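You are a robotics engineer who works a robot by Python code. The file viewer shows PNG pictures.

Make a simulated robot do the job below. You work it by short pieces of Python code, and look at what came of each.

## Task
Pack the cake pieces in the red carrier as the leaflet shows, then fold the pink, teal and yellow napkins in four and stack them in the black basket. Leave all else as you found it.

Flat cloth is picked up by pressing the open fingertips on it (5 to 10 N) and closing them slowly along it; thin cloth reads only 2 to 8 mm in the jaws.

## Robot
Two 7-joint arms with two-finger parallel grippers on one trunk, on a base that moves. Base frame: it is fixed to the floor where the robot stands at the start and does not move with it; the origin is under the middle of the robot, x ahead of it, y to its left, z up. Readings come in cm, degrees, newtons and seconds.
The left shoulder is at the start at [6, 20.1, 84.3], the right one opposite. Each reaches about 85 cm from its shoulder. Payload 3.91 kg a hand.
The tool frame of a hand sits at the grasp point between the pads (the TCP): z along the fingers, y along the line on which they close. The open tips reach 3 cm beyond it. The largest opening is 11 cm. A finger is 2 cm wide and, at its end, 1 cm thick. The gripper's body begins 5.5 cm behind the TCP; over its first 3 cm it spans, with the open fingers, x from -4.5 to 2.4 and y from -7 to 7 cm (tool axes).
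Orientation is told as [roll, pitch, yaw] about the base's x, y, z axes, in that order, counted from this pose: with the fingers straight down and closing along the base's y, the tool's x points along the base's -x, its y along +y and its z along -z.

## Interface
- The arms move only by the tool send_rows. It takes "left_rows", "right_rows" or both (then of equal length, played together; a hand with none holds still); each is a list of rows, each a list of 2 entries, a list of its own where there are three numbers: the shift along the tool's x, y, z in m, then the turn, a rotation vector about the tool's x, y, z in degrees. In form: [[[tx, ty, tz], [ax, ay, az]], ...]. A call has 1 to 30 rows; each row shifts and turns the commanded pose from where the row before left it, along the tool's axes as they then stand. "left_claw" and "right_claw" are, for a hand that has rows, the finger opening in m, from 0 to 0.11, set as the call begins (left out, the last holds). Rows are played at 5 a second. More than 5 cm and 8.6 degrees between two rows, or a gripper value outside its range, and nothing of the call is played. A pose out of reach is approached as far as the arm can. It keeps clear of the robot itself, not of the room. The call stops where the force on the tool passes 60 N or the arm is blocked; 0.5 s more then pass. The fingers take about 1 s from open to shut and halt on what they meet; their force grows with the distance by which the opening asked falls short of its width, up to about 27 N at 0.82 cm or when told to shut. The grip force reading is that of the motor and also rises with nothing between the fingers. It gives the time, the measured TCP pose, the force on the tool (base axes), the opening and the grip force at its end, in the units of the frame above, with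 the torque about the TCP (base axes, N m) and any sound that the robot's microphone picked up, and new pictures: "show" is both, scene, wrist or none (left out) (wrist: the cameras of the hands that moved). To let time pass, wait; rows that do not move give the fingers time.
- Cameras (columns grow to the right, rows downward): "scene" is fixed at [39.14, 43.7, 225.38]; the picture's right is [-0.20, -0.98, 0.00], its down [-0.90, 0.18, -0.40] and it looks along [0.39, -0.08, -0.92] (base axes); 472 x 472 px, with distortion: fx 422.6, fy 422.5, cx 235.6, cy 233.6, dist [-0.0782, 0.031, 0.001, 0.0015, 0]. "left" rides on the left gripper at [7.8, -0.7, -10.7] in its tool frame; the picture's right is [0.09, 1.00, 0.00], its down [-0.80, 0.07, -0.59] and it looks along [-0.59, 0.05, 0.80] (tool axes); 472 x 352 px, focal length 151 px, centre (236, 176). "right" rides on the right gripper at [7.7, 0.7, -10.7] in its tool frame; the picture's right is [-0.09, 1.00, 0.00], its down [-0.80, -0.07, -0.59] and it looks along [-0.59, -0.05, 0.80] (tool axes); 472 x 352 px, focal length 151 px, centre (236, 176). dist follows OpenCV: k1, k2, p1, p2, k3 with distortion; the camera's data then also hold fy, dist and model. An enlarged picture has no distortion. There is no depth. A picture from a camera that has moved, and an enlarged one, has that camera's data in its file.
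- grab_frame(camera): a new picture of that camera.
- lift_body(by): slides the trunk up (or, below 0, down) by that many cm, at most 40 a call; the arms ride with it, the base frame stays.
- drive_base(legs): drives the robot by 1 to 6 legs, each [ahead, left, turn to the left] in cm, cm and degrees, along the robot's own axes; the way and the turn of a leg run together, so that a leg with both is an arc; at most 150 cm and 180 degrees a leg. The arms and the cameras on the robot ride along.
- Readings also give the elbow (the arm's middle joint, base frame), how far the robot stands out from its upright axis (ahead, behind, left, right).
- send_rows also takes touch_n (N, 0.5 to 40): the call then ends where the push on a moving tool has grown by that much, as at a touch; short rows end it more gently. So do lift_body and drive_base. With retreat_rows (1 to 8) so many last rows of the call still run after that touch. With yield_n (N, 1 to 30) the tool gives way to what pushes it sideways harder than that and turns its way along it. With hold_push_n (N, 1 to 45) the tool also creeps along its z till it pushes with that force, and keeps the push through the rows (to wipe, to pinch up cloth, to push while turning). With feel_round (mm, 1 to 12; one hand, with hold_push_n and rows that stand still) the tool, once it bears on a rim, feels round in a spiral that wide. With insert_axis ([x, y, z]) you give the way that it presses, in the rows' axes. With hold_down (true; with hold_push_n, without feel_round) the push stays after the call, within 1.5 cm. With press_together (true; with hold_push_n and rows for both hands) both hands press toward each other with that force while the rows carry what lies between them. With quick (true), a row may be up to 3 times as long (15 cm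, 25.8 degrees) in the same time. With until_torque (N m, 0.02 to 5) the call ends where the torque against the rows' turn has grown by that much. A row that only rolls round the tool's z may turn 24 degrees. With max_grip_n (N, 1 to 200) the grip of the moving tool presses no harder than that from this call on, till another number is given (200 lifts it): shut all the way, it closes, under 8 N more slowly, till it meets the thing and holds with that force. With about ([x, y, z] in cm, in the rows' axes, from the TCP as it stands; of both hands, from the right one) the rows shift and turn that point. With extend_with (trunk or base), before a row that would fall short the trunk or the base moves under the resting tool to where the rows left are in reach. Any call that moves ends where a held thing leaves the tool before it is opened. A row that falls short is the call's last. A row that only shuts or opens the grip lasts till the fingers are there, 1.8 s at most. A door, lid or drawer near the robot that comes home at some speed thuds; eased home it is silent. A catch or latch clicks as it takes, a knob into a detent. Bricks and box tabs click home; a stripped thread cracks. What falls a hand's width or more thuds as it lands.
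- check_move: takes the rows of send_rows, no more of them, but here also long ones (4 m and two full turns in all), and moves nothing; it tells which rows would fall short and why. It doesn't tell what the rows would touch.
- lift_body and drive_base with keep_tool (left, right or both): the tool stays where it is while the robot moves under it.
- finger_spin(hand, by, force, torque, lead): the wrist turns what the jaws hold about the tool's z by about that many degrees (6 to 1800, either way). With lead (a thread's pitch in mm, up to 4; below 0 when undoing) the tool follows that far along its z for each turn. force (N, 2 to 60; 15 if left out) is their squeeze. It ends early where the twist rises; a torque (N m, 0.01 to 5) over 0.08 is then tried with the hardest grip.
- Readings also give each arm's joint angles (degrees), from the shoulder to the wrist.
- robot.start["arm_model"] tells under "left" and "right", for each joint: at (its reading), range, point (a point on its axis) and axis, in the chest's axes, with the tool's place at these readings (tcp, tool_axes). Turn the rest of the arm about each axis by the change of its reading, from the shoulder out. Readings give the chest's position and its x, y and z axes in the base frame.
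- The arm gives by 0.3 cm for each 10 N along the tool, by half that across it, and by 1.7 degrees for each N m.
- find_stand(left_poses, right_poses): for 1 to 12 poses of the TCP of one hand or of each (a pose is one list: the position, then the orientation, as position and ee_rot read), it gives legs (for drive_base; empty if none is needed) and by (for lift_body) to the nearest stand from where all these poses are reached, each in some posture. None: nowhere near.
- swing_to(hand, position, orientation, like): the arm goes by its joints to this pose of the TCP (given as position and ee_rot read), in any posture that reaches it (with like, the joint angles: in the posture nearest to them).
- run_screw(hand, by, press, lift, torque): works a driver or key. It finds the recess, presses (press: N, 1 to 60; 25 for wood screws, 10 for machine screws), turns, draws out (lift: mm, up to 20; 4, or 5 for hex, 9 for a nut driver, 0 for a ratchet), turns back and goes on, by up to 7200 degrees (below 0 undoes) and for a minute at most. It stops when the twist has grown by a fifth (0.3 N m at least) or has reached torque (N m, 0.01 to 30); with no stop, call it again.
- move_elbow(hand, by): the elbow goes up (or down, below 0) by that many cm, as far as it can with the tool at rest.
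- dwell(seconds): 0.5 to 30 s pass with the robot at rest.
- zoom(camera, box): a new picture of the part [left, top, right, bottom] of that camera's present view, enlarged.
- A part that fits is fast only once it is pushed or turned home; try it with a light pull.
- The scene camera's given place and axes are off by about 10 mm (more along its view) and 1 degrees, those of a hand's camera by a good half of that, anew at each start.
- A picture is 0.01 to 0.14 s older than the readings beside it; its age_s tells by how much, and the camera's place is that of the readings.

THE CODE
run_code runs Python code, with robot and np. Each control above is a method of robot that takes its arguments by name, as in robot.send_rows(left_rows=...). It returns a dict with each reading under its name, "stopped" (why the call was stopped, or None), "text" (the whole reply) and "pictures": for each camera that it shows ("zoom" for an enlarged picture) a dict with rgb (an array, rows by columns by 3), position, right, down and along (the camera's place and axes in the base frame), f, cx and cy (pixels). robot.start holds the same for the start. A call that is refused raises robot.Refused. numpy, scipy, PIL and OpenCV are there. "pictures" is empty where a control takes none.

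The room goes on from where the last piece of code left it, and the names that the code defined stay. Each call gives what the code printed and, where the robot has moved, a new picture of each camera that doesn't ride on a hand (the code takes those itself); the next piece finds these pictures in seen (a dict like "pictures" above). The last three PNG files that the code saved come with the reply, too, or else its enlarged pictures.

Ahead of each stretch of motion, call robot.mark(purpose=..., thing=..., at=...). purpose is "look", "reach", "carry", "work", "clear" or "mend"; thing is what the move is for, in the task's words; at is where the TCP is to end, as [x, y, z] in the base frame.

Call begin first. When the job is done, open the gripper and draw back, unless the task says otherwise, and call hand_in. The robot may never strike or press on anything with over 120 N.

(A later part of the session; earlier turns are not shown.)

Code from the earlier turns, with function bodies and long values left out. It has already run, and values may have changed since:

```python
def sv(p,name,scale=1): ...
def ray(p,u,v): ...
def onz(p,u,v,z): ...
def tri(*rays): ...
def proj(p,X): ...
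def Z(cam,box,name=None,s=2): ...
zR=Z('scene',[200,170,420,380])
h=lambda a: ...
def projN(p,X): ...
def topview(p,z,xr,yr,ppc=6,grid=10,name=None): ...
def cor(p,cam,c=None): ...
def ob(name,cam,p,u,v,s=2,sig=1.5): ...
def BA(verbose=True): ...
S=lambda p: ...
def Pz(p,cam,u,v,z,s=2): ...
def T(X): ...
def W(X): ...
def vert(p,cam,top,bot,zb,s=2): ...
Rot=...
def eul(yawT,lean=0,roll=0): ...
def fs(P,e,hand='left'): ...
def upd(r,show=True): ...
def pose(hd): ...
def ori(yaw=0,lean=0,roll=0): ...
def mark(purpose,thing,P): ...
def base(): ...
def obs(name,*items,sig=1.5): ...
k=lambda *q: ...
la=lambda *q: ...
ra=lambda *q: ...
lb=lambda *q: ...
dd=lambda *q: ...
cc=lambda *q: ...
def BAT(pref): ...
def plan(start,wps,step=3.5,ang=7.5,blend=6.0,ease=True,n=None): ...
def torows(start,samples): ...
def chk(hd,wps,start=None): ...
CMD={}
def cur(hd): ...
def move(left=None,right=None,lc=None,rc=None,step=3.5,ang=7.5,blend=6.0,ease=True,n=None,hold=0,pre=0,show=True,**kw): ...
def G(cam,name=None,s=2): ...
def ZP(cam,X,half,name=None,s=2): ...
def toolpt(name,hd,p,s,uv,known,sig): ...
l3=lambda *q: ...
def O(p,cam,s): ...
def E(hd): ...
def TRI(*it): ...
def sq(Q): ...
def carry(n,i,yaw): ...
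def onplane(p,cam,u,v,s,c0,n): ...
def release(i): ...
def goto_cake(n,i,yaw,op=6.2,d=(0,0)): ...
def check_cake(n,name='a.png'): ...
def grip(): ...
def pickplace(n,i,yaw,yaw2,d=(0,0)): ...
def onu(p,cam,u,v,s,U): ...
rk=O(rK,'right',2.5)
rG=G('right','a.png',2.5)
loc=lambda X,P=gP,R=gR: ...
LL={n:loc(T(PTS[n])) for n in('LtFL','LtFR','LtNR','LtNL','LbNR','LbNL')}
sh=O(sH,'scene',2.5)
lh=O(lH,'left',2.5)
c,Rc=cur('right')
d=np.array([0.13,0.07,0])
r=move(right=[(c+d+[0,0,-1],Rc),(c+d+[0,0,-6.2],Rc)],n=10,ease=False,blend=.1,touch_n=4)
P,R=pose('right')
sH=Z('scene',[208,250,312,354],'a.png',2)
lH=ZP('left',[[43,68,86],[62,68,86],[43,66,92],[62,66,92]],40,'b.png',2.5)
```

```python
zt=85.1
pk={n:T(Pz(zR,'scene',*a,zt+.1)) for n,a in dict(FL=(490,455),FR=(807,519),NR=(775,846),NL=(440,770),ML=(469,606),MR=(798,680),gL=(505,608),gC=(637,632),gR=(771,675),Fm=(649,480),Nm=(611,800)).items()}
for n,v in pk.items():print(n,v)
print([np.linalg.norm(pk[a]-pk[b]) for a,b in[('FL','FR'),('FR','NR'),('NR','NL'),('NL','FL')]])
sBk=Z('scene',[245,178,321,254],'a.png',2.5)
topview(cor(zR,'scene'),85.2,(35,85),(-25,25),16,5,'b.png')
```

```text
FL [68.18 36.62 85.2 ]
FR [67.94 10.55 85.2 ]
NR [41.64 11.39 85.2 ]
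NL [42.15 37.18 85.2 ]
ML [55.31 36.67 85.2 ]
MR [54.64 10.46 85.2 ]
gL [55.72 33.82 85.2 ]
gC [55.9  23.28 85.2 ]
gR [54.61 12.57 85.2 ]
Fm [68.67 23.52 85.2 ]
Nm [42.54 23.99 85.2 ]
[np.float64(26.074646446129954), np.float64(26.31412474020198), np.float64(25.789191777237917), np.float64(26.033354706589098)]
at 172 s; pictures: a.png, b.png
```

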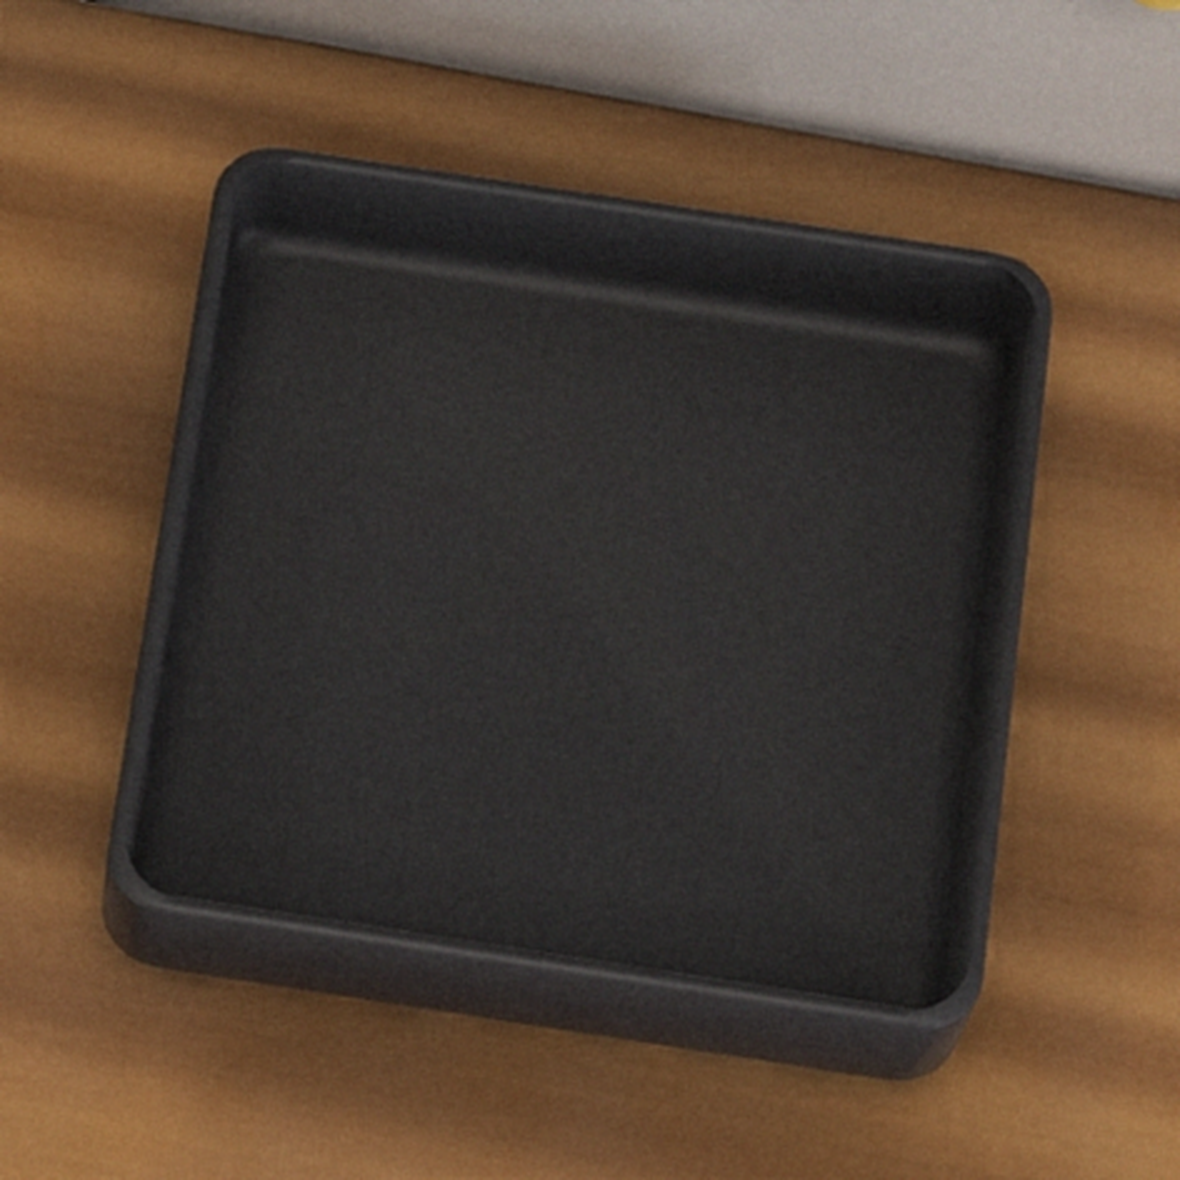

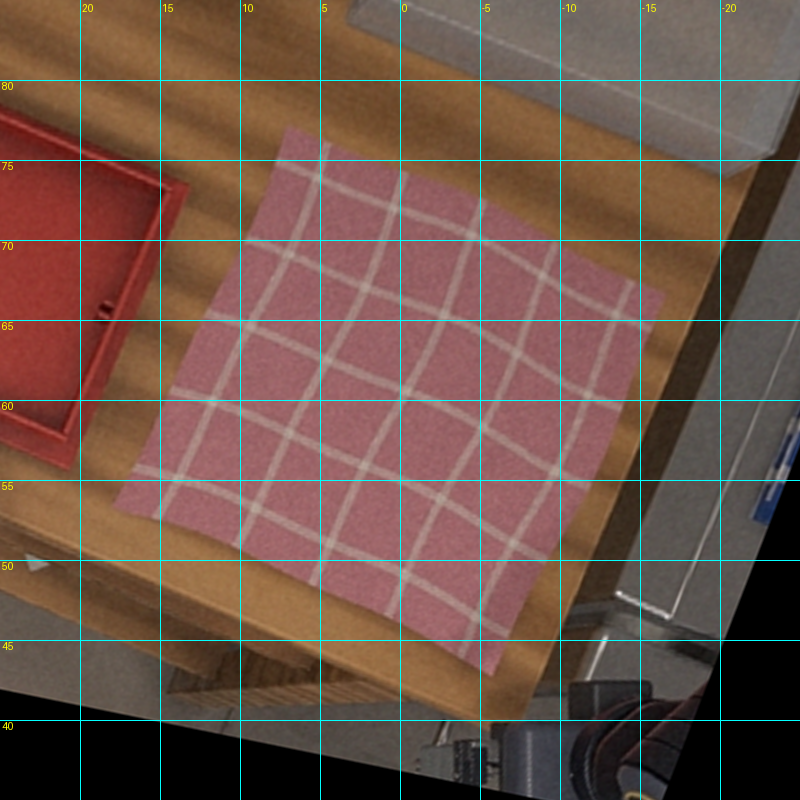

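```python
P,R=pose('right');mark('clear','carrier lid',P+[-2,0,6])
r=move(right=[(P+[-2,0,5.5],R)],rc=5.5,pre=2,n=3,show=False)
oL=ori(-90);oRr=ori(90)
pL=np.array([55.45,33.2,88.8]);pR=np.array([54.8,14.2,88.8])
wl=[([53,55,104],ori(-45)),(pL+[0,0,11],oL),(pL,oL)]
wr=[([52,36,102],ori(40,12)),(pR+[0,0,11],oRr),(pR,oRr)]
chk('right',wr)
mark('reach','pink napkin',pL)
r=move(left=wl,right=wr,lc=4,rc=4,step=3.8,blend=4)
G('left','a.png',2);G('right','b.png',2)
sH=Z('scene',[208,250,312,354],'c.png',2)
```

```text
every row is in reach
t=178.6 stopped=None
 left T[55.33 33.17 88.91] e[  0.2   0.1 -90. ] F[0.2 0.5 0. ] open 4.01 grip 0.0
 right T[54.73 14.27 88.83] e[ 0.  -0.2 89.9] F[ 0.  -0.5  0.1] open 4.12 grip 0.1
 left joints allow a turn about the tool's z of: [150.0, -290.0]
 right joints allow a turn about the tool's z of: [310.0, -140.0]
 stops so far: 2
  rows 19 {'left': ([-16.2, 46.8, 8.4, 105.2, -38.1, 42.8, -35.8], [np.float64(42.0), np.float64(50.0), np.float64(132.0)]), 'right': ([-0.1, 39.2, 11.4, 112.2, -43.3, 41.1, -44.8], [np.float64(40.0), np.float64(-0.0), np.float64(133.0)])}
at 179 s; pictures: scene, a.png, b.png, c.png
```

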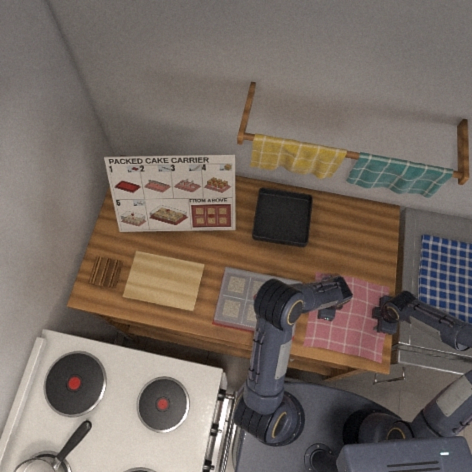

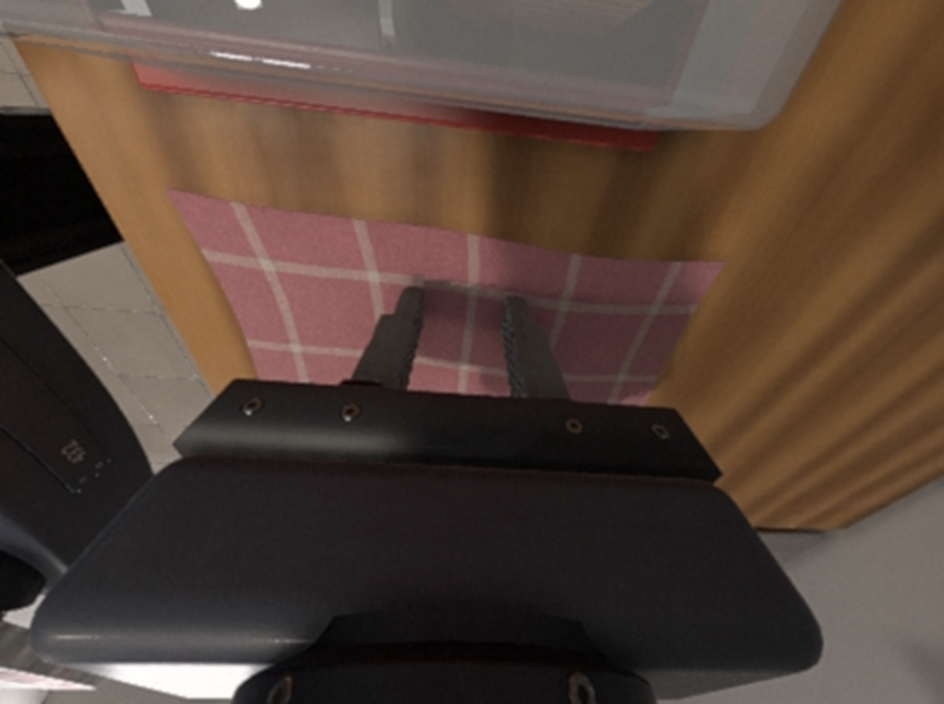

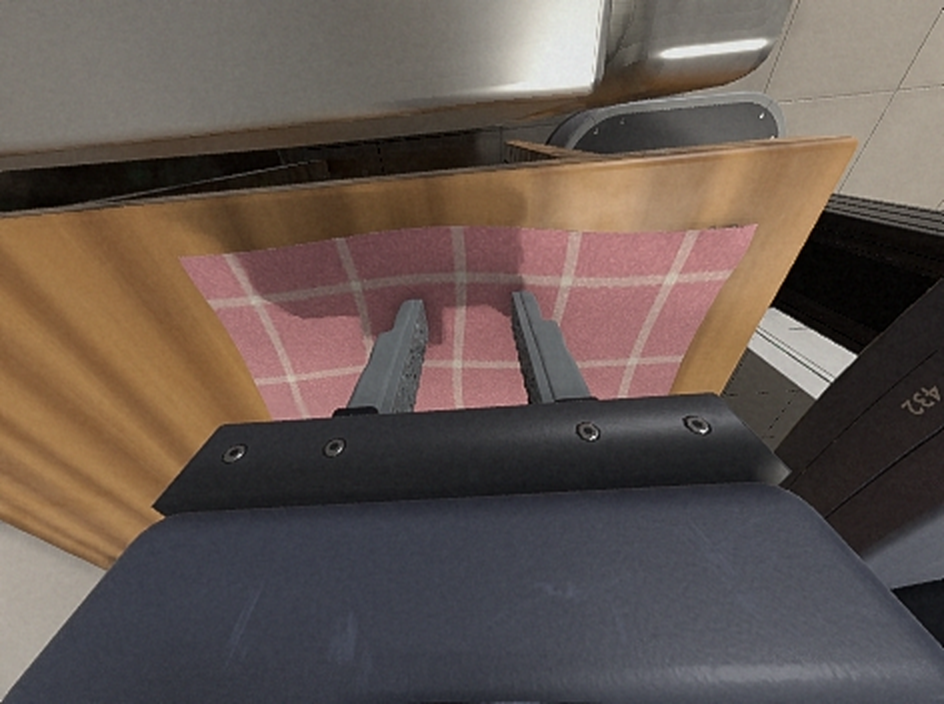

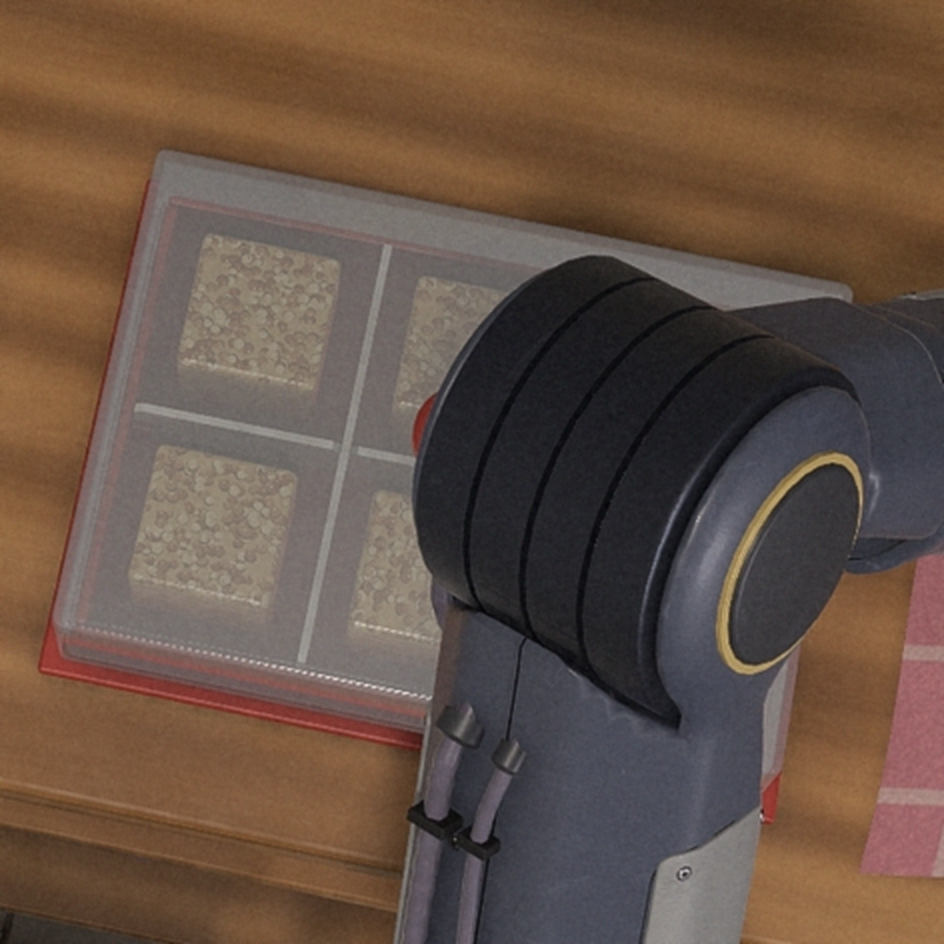

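```python
pl=G('left');pr=G('right')
print([T(Pz(pl,'left',*a,85.2)) for a in [(169,188),(724,264),(472,298)]],[T(Pz(pr,'right',*a,85.2)) for a in [(180,258),(757,224),(461,278)]])
mark('work','pink napkin',[55.3,33.2,88.1])
r=move(left=[],right=[],n=4,hold_push_n=7)
r=move(left=[],right=[],n=7,lc=0,rc=0,hold_push_n=7,max_grip_n=25)
Z('left',[156,100,316,220],'a.png',2);Z('right',[156,100,316,220],'b.png',2)
sP=Z('scene',[295,255,410,370],'c.png',2)
```

```text
[array([42.24, 37.38, 85.2 ]), array([68.32, 36.46, 85.2 ]), array([55.76, 33.39, 85.2 ])] [array([67.64, 10.48, 85.2 ]), array([41.65, 11.22, 85.2 ]), array([54.91, 12.56, 85.2 ])]
t=180.0 stopped=None
 left T[55.28 33.15 88.1 ] e[  0.2   0.  -90. ] F[ 0.3 -0.5  2.9] open 4.01 grip 0.1
 right T[54.77 14.25 88.11] e[-0.  -0.1 89.9] F[-0.5 -0.4  7.7] open 3.76 grip 0.7
 left_mean force: [0.31, -0.08, 1.19]
 right_mean force: [-0.43, -0.56, 3.02]
 left joints allow a turn about the tool's z of: [150.0, -290.0]
 right joints allow a turn about the tool's z of: [310.0, -140.0]
 stops so far: 2
  rows 4 {'left': ([-16.1, 47.9, 7.9, 105.2, -38.7, 41.7, -35.4], [np.float64(43.0), np.float64(50.0), np.float64(132.0)]), 'right': ([-0.2, 40.4, 10.8, 112.0, -44.1, 40.2, -44.3], [np.float64(40.0), np.float64(-0.0), np.float64(132.0)])}
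t=186.4 stopped=None
 left T[55.34 33.12 88.09] e[  0.1   0.  -89.9] F[-0.3  0.9  7.4] open 0.20 grip 26.9
 right T[54.77 14.23 88.11] e[ 0.  -0.2 89.9] F[-0.8 -0.2  6.8] open 0.20 grip 11.1
 left_mean force: [0.05, 0.89, 7.33]
 right_mean force: [-0.79, 0.01, 6.79]
 left joints allow a turn about the tool's z of: [150.0, -290.0]
 right joints allow a turn about the tool's z of: [310.0, -140.0]
 stops so far: 2
  rows 7 {'left': ([-16.0, 48.0, 8.0, 104.9, -38.5, 41.9, -35.6], [np.float64(43.0), np.float64(50.0), np.float64(132.0)]), 'right': ([-0.1, 40.4, 10.8, 112.0, -44.0, 40.2, -44.4], [np.float64(40.0), np.float64(-0.0), np.float64(132.0)])}
at 186 s; pictures: scene, a.png, b.png, c.png
```

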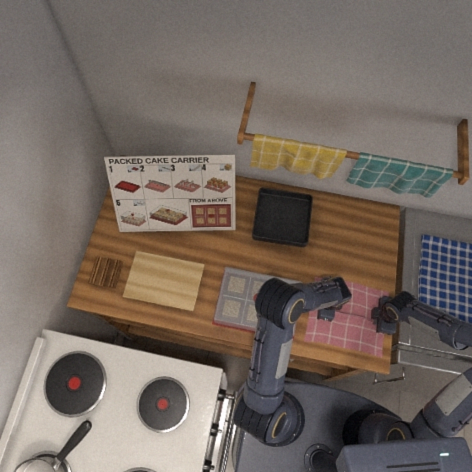

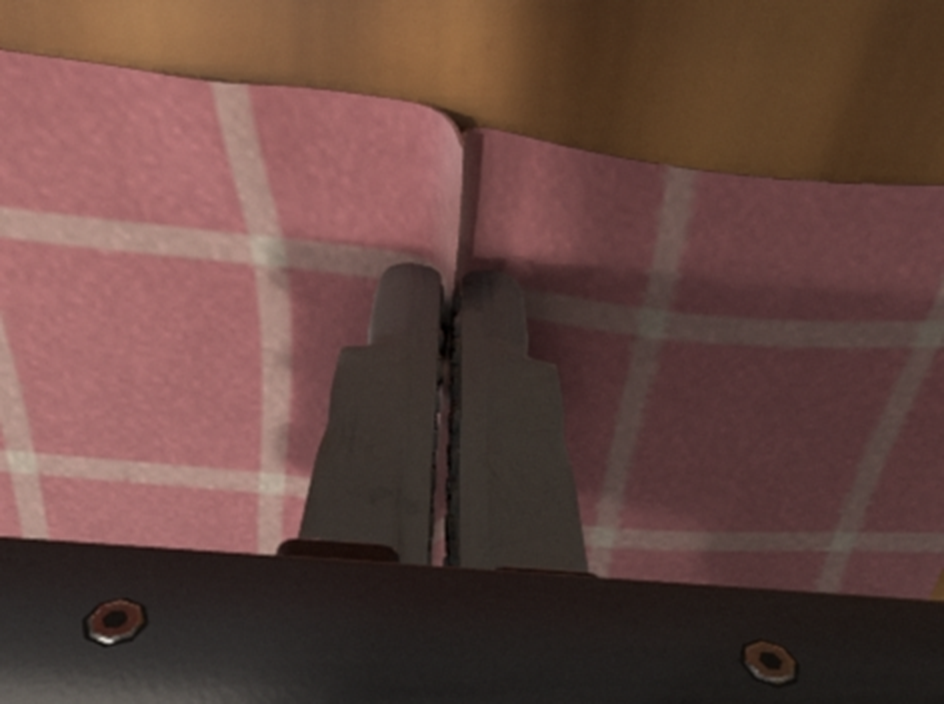

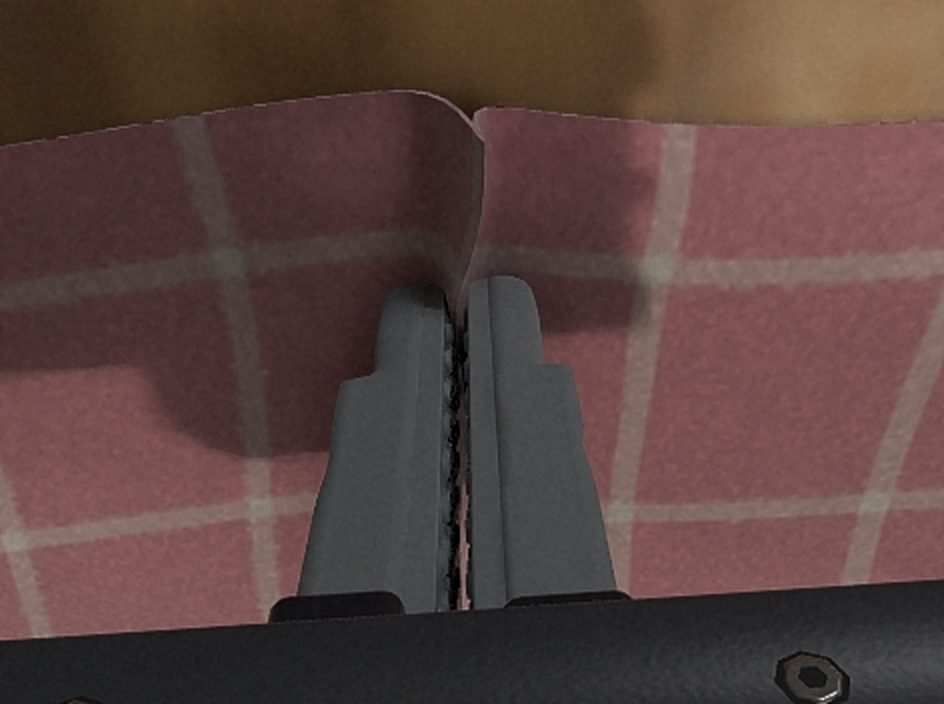

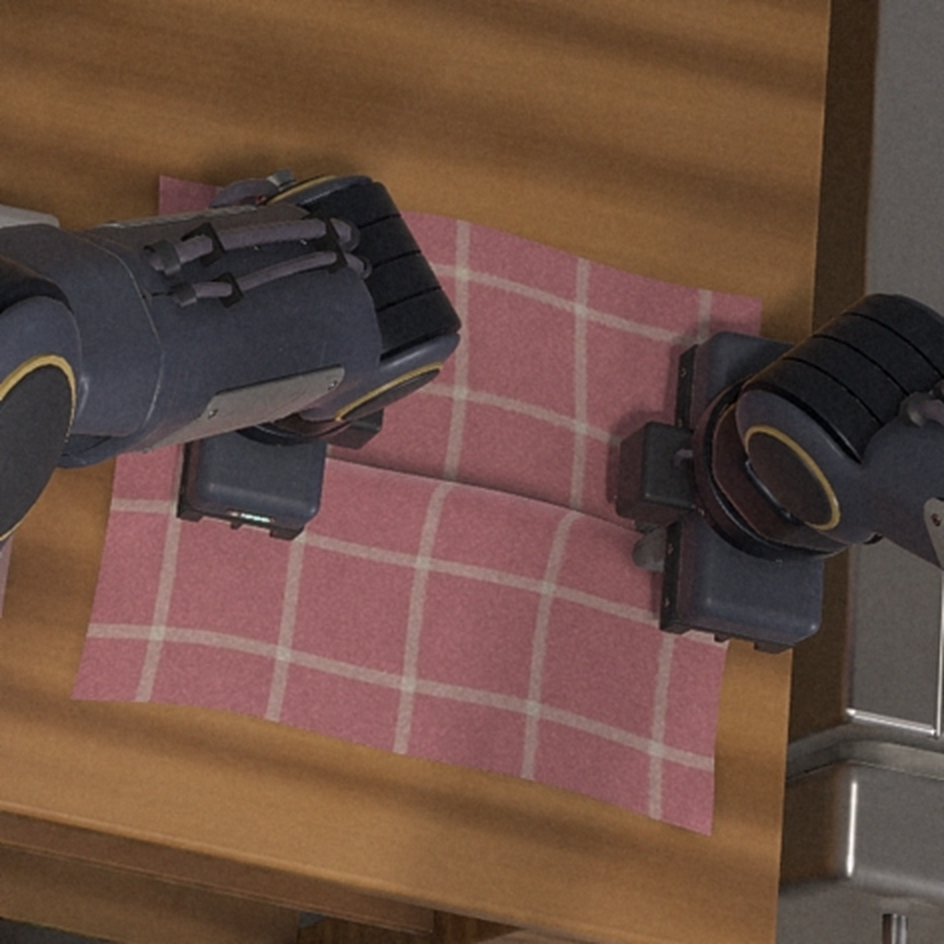

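```python
def lean_u(R,a): return Rot.from_euler('y',-a,degrees=True)*R
def tipw(tip,R): return (np.array(tip,float)-3*R.apply([0,0,1]),R)
mark('work','pink napkin',[65,33.4,100])
def both(path,vL,vR,oL,oR_):
    return dict(left=[tipw([u,vL,z],lean_u(oL,a)) for u,z,a in path],right=[tipw([u,vR,z],lean_u(oR_,a)) for u,z,a in path])
r=move(**both([(56,90,0),(64,96,0),(65,97.2,0)],33.5,14.5,oL,oRr),step=2.2,blend=3)
G('left','a.png',2);G('right','b.png',2)
sP=Z('scene',[295,225,420,350],'c.png',2)
```

```text
t=189.1 stopped=None
 left T[64.98 33.49 99.96] e[  0.   -0.1 -90.4] F[0.5 0.  0.4] open 0.20 grip 27.2
 right T[64.93 14.57 99.88] e[ 0.   0.2 89.9] F[ 0.2 -0.   0. ] open 0.20 grip 11.2
 left joints allow a turn about the tool's z of: [130.0, -280.0]
 right joints allow a turn about the tool's z of: [290.0, -130.0]
 stops so far: 2
  rows 10 {'left': ([-13.5, 45.5, 13.7, 79.6, -30.5, 67.6, -51.5], [np.float64(42.0), np.float64(52.0), np.float64(132.0)]), 'right': ([-1.1, 39.5, 17.2, 84.8, -33.5, 66.7, -59.0], [np.float64(40.0), np.float64(-0.0), np.float64(133.0)])}
at 189 s; pictures: scene, a.png, b.png, c.png
```

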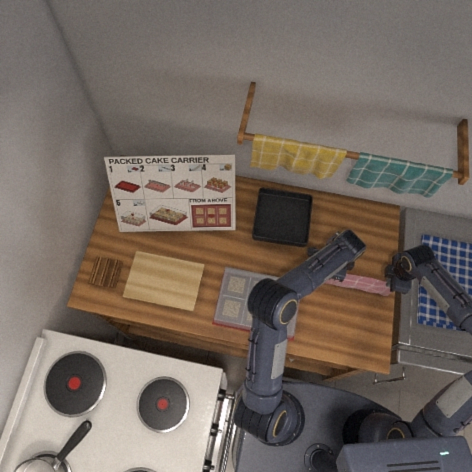

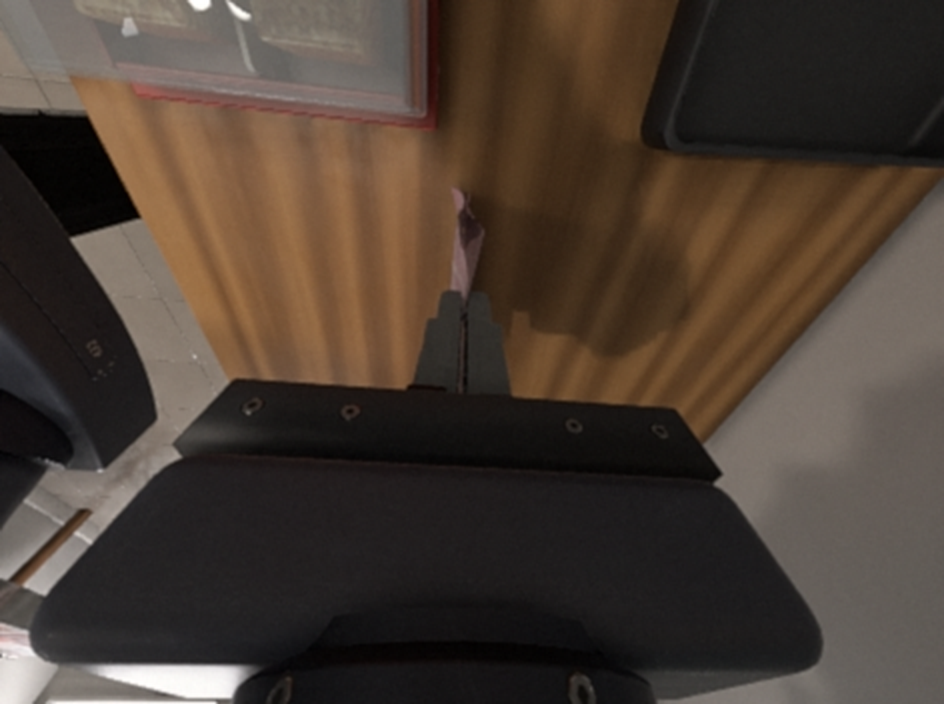

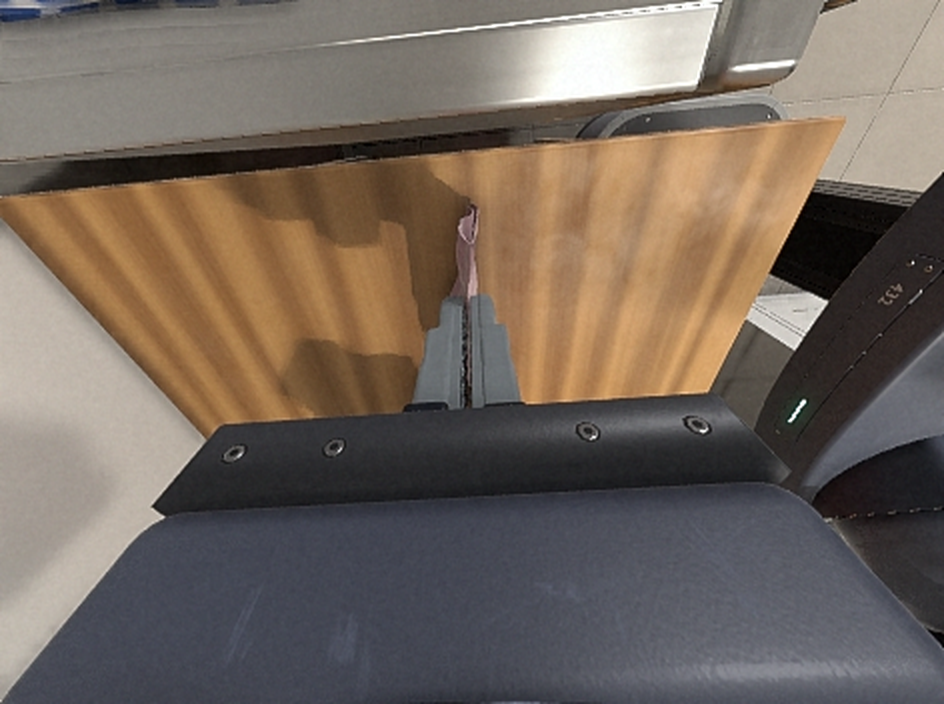

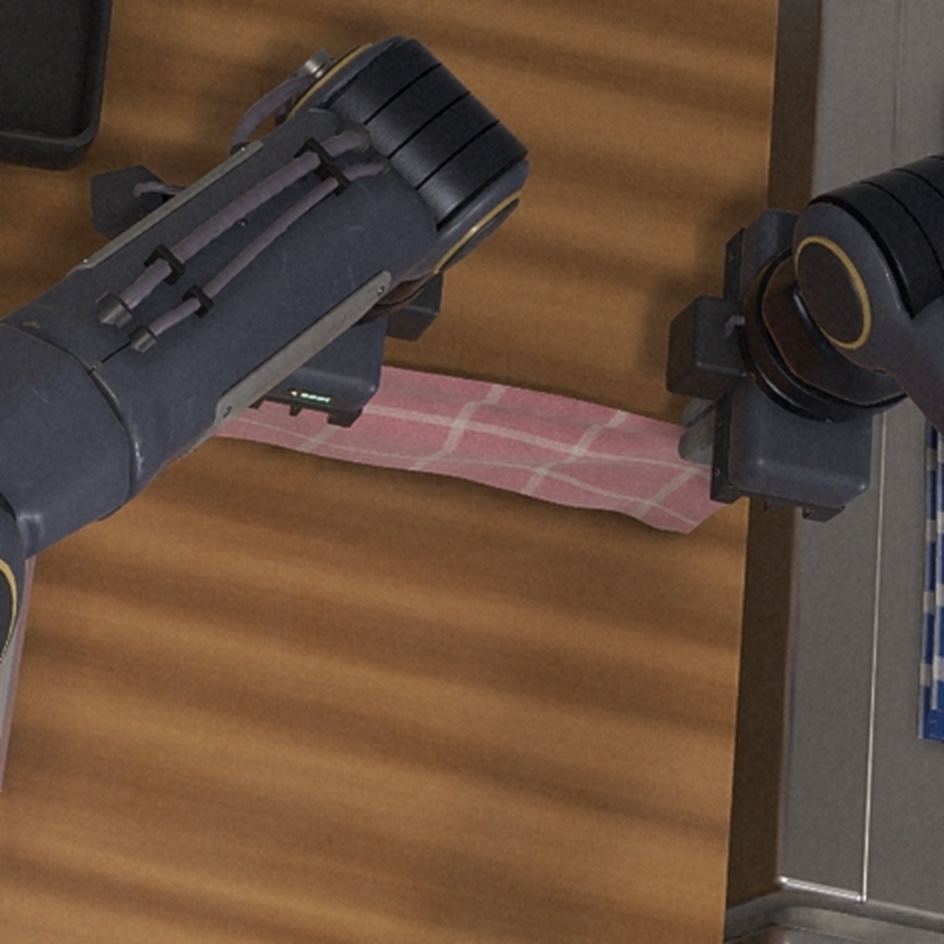

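```python
CMD.clear()
r=move(**both([(63,96.0,3),(59.8,93.8,10),(56.0,90.3,22),(53.2,87.6,32),(51.8,86.6,35)],33.5,14.5,oL,oRr),step=1.7,ang=6,blend=2)
G('left','a.png',2);G('right','b.png',2)
sP=Z('scene',[295,245,420,370],'c.png',2)
```

```text
t=192.1 stopped=None
 left T[50.1  33.43 89.13] e[ 34.6   0.2 -89.7] F[ 0.5 -1.5  0.3] open 0.20 grip 27.0
 right T[50.11 14.36 89.03] e[-34.8   0.   90.3] F[0.4 1.3 0.2] open 0.20 grip 10.6
 left joints allow a turn about the tool's z of: [290.0, -160.0]
 right joints allow a turn about the tool's z of: [190.0, -260.0]
 stops so far: 2
  rows 13 {'left': ([-46.1, 46.0, -11.9, 134.9, -121.2, 32.3, 64.6], [np.float64(36.0), np.float64(40.0), np.float64(136.0)]), 'right': ([-7.7, 37.1, 6.0, 143.4, -138.7, 42.0, 53.3], [np.float64(39.0), np.float64(2.0), np.float64(134.0)])}
at 192 s; pictures: scene, a.png, b.png, c.png
```

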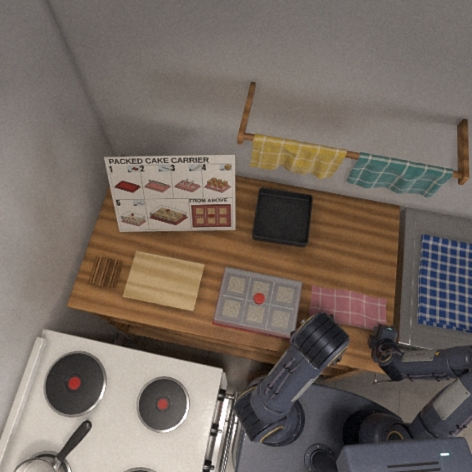

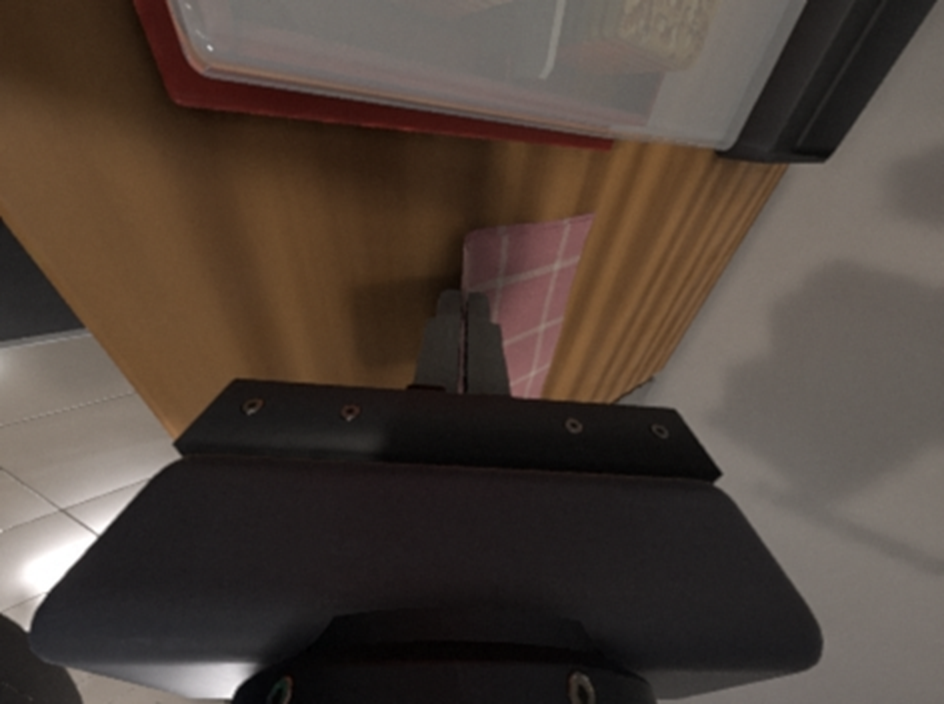

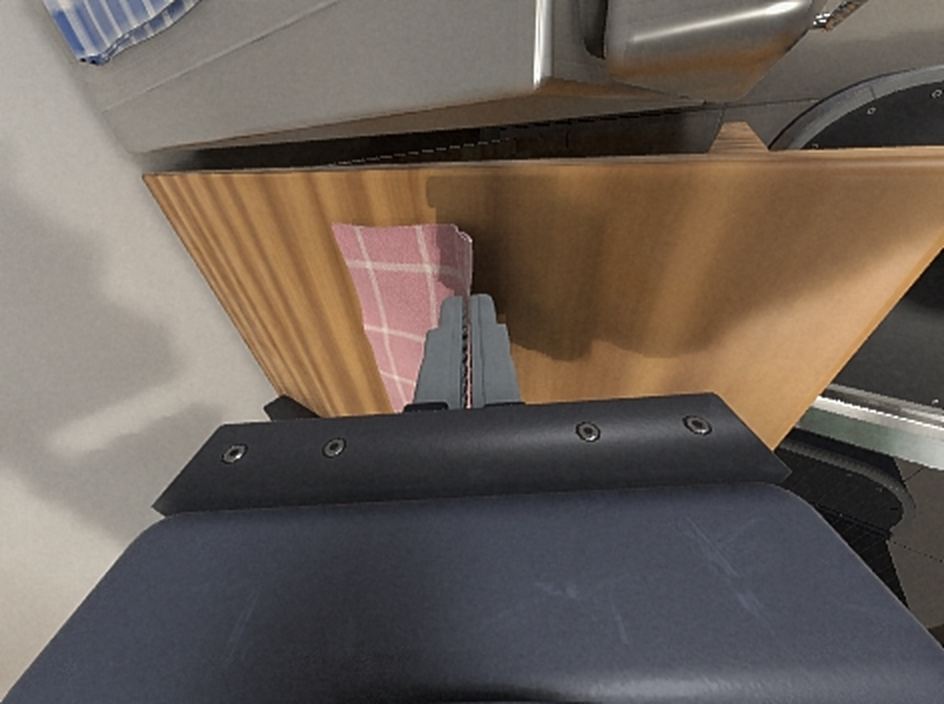

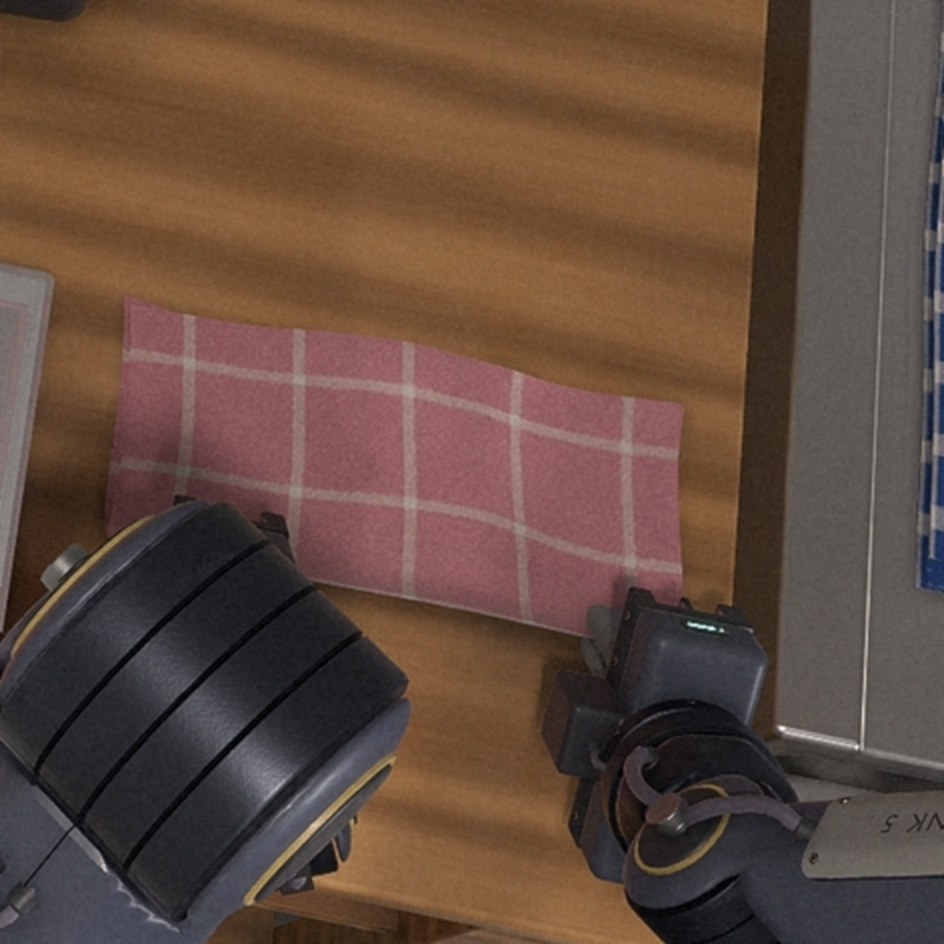

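```python
PLf,RLf=cur('left');PRt,RRt=cur('right')
mark('clear','pink napkin',PLf+[-2.5,0,4])
r=move(left=[(PLf+[-2.6,0,3.4],RLf)],right=[(PRt+[-2.6,0,3.4],RRt)],lc=2,rc=2,pre=3,n=3,show=False)
wl=[([52,31,100],lean_u(ori(-65),18)),([56.5,24.2,99],ori(0)),([56.5,24.2,94],ori(0))]
wr=[([52,9,100],lean_u(oRr,18)),([57,3,103],ori(90,15))]
chk('left',wl);chk('right',wr)
mark('reach','pink napkin',[56.5,24.2,88.2])
r=move(left=wl,right=wr,lc=4,step=3.5,blend=3)
pl=G('left','a.png',2.5);pr=ZP('right',[[48,9,85],[65,9,85],[48,38,85],[65,38,85]],30,'b.png',2.5)
sP=Z('scene',[295,245,420,370],'c.png',2)
```

```text
every row is in reach
every row is in reach
t=198.8 stopped=None
 left T[56.51 24.11 94.07] e[ 0.1 -0.1  0.1] F[0.5 0.1 0.2] open 4.00 grip 0.1
 right T[ 57.07   2.96 102.98] e[ -0.1 -15.   90.2] F[ 0.  -0.3  0.2] open 2.00 grip 0.1
 left joints allow a turn about the tool's z of: [250.0, -180.0]
 right joints allow a turn about the tool's z of: [320.0, -120.0]
 stops so far: 2
  rows 17 {'left': ([-39.4, 49.9, -8.0, 91.5, -13.7, 50.9, 43.8], [np.float64(39.0), np.float64(41.0), np.float64(134.0)]), 'right': ([13.4, 19.1, 7.4, 98.7, -8.4, 62.0, -93.0], [np.float64(29.0), np.float64(-5.0), np.float64(137.0)])}
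at 199 s; pictures: scene, a.png, b.png, c.png
```

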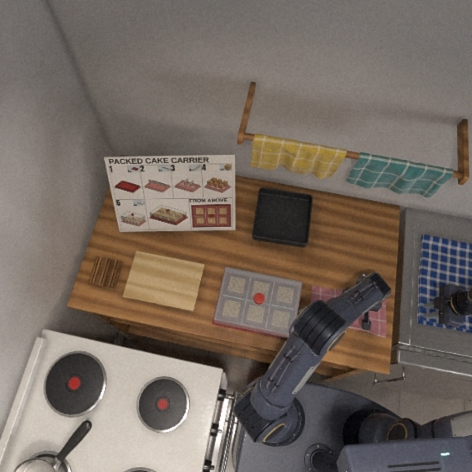

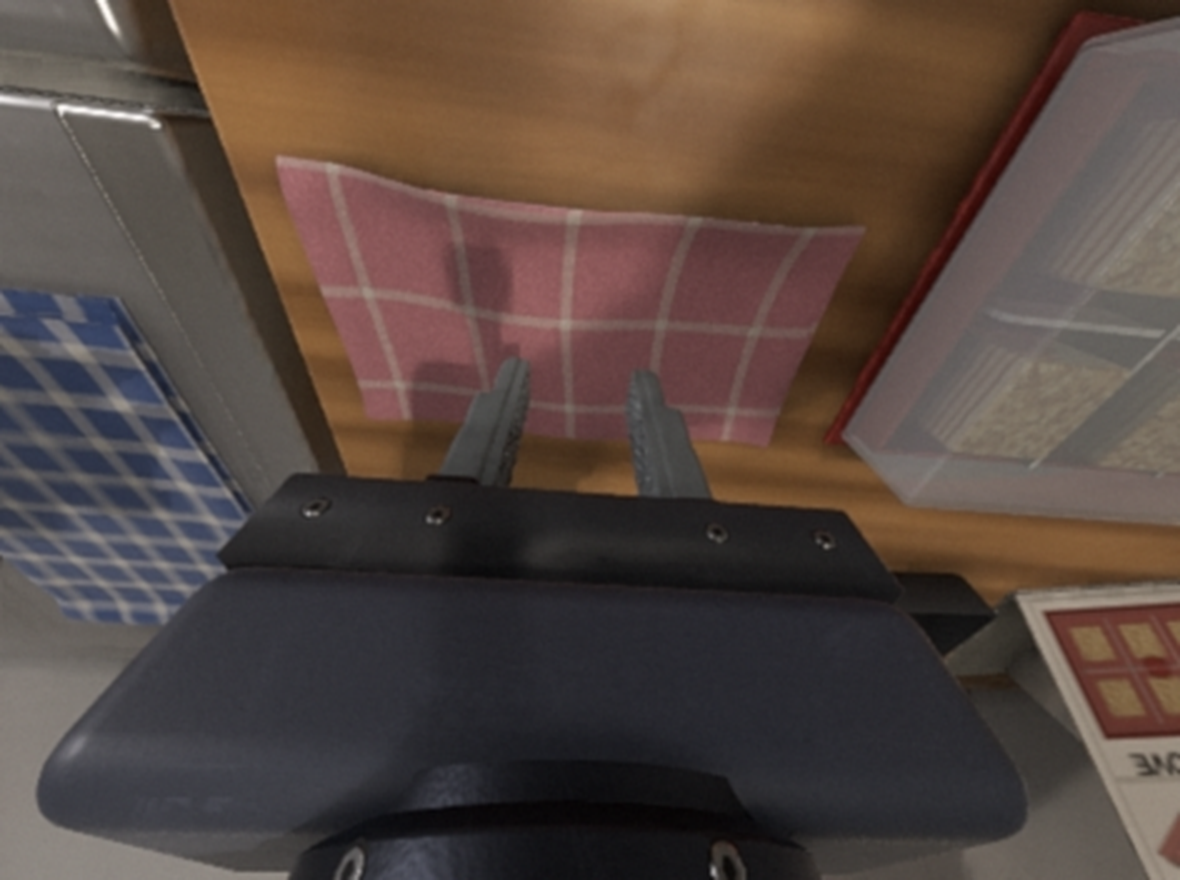

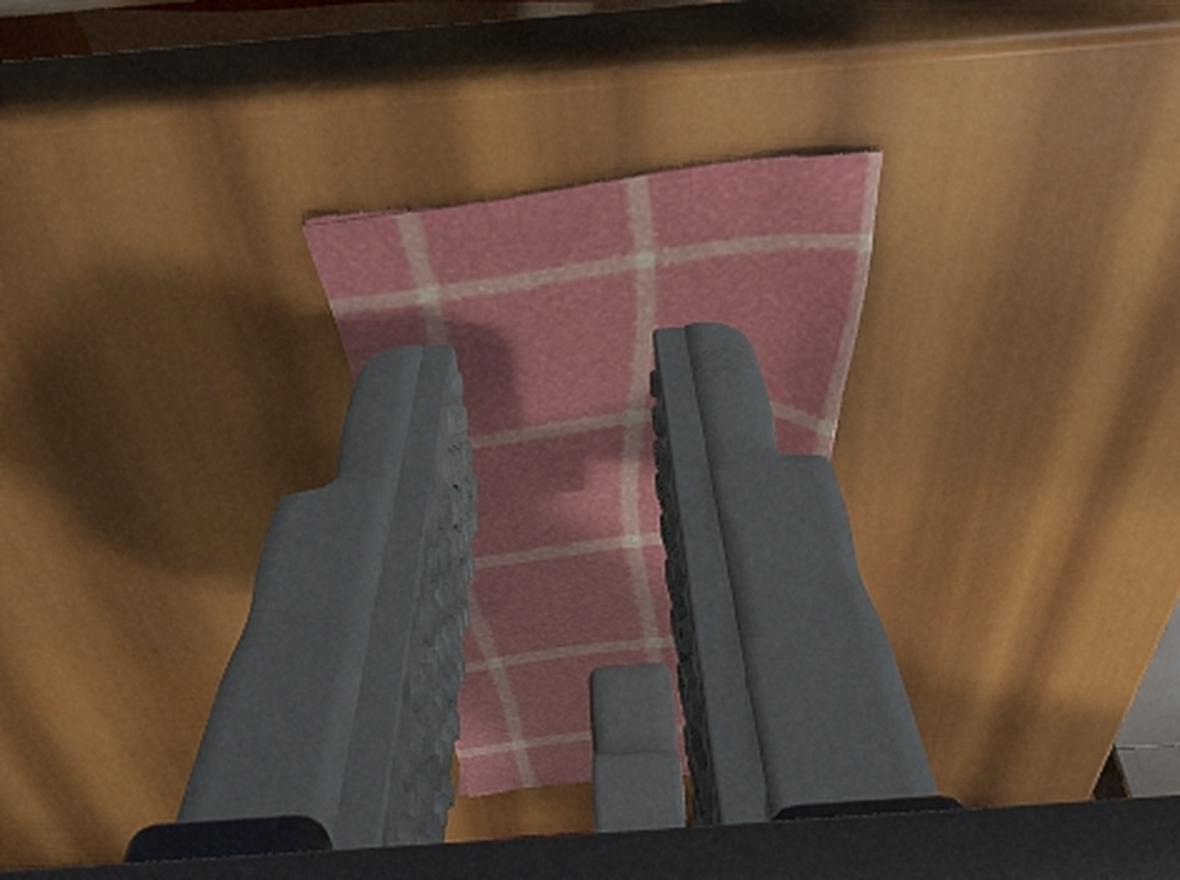

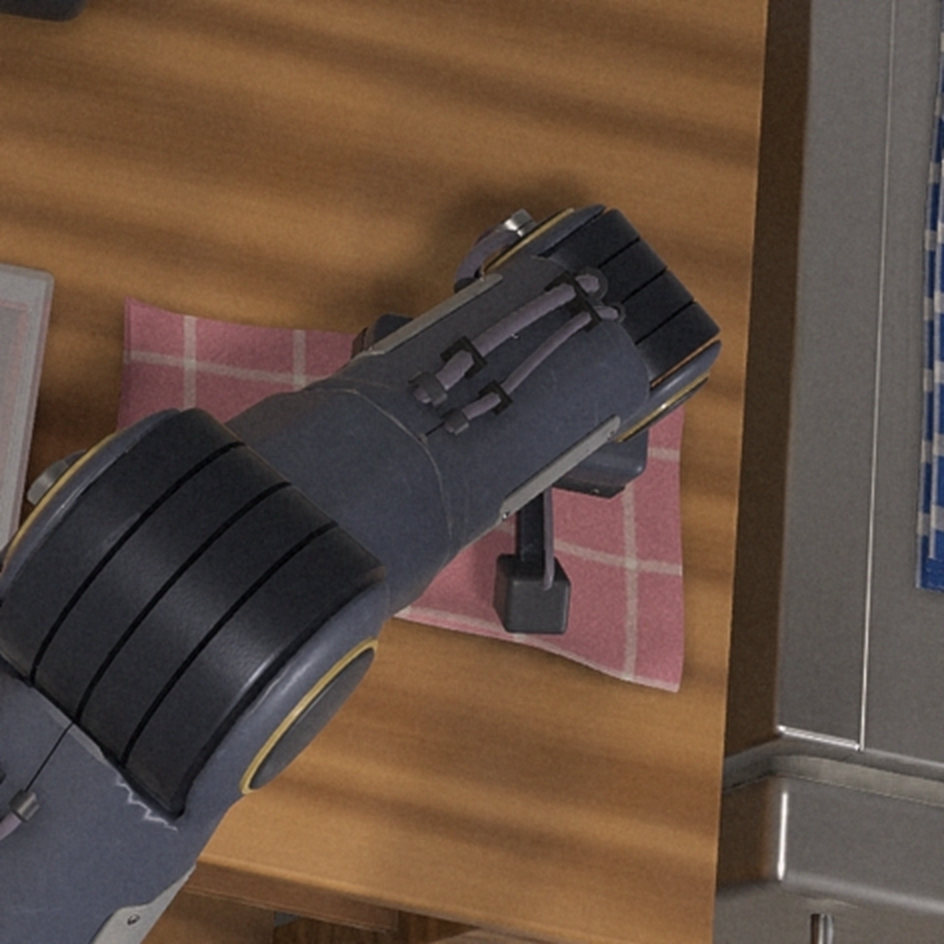

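```python
Q=[T(Pz(pl,'left',*a,85.3,2.5)) for a in [(768,446),(365,419),(276,155),(866,227)]];print(Q,sq(Q))
Nm,Fm=T(Pz(pl,'left',575,210,85.3,2.5)),T(Pz(pl,'left',570,440,85.3,2.5));print(Nm,Fm)
sbk=O(sBk,'scene',2.5)
print('basket FR rim',TRI(sbk(1045,275),rk(843,392)),TRI(sbk(1045,275),('right',rG,2.5,(886,430))))
for z in (88.5,89.2): print(z,[T(Pz(sBk,'scene',*a,z,2.5)) for a in [(640,205),(540,975),(165,530),(1020,650)]])
print('bottom near',T(Pz(sBk,'scene',530,1025,85.1,2.5)),'inner floor far',T(Pz(sBk,'scene',620,305,85.5,2.5)))
cu=(Nm[0]+Fm[0])/2;cv=sq(Q)[0][1];print(cu,cv)
mark('work','pink napkin',[cu,cv,88.2])
yw=sq(Q)[1]
r=move(left=[([cu,cv,88.6],ori(yw))],n=4,show=False)
r=move(left=[],n=4,hold_push_n=8)
r=move(left=[],n=2,lc=0,hold_push_n=8,max_grip_n=25)
G('left','a.png',2.5);pr=ZP('right',[[48,15,85],[65,15,85],[48,38,85],[65,38,85]],30,'b.png',2.5)
Z('left',[186,80,286,155],'c.png',2)
```

```text
[array([63.02, 37.14, 85.3 ]), array([63.31, 11.08, 85.3 ]), array([50.09, 10.77, 85.3 ]), array([50.18, 36.81, 85.3 ])] (array([56.65, 23.95, 85.3 ]), np.float64(0.8138784995882706), np.float64(13.03159649056145), np.float64(26.05270659513435))
[50.83 23.33 85.3 ] [63.75 23.96 85.3 ]
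basket FR rim (array([95.57, 42.03, 88.94]), array([0.04, 0.04])) (array([95.53, 42.03, 89.06]), array([0.02, 0.02]))
88.5 [array([95.77, 51.67, 88.5 ]), array([75.81, 50.86, 88.5 ]), array([85.07, 61.21, 88.5 ]), array([86.03, 41.25, 88.5 ])]
89.2 [array([95.39, 51.69, 89.2 ]), array([75.52, 50.89, 89.2 ]), array([84.74, 61.18, 89.2 ]), array([85.69, 41.33, 89.2 ])]
bottom near [75.93 50.76 85.1 ] inner floor far [94.64 51.63 85.5 ]
57.289693706376895 23.950002883111992
t=201.1 stopped=None
 left T[57.29 23.82 88.13] e[ 0.1 -0.   1.1] F[0.  0.8 9.9] open 4.00 grip 0.2
 right T[ 56.99   2.96 103.  ] e[ -0.1 -15.   90.2] F[-0.  -0.4  0.1] open 2.00 grip 0.0
 left_mean force: [0.09, 0.29, 3.46]
 right_mean force: [-0.22, -0.39, 0.14]
 left joints allow a turn about the tool's z of: [250.0, -180.0]
 stops so far: 2
  rows 4 {'left': ([-37.5, 57.6, -8.7, 90.4, -13.9, 43.9, 44.4], [np.float64(41.0), np.float64(39.0), np.float64(131.0)])}
t=206.5 stopped=None
 left T[57.34 23.81 88.13] e[-0.1  0.   1.2] F[ 0.6 -0.9  6.4] open 0.23 grip 5.0
 right T[ 57.03   2.93 103.  ] e[ -0.1 -15.   90.2] F[-0.1 -0.5  0.2] open 2.00 grip 0.1
 left_mean force: [0.06, -0.92, 8.23]
 right_mean force: [-0.28, -0.45, 0.13]
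 left joints allow a turn about the tool's z of: [250.0, -180.0]
 stops so far: 2
  rows 2 {'left': ([-37.3, 57.5, -8.7, 90.5, -13.8, 43.8, 44.3], [np.float64(41.0), np.float64(39.0), np.float64(131.0)])}
at 207 s; pictures: scene, a.png, b.png, c.png
```

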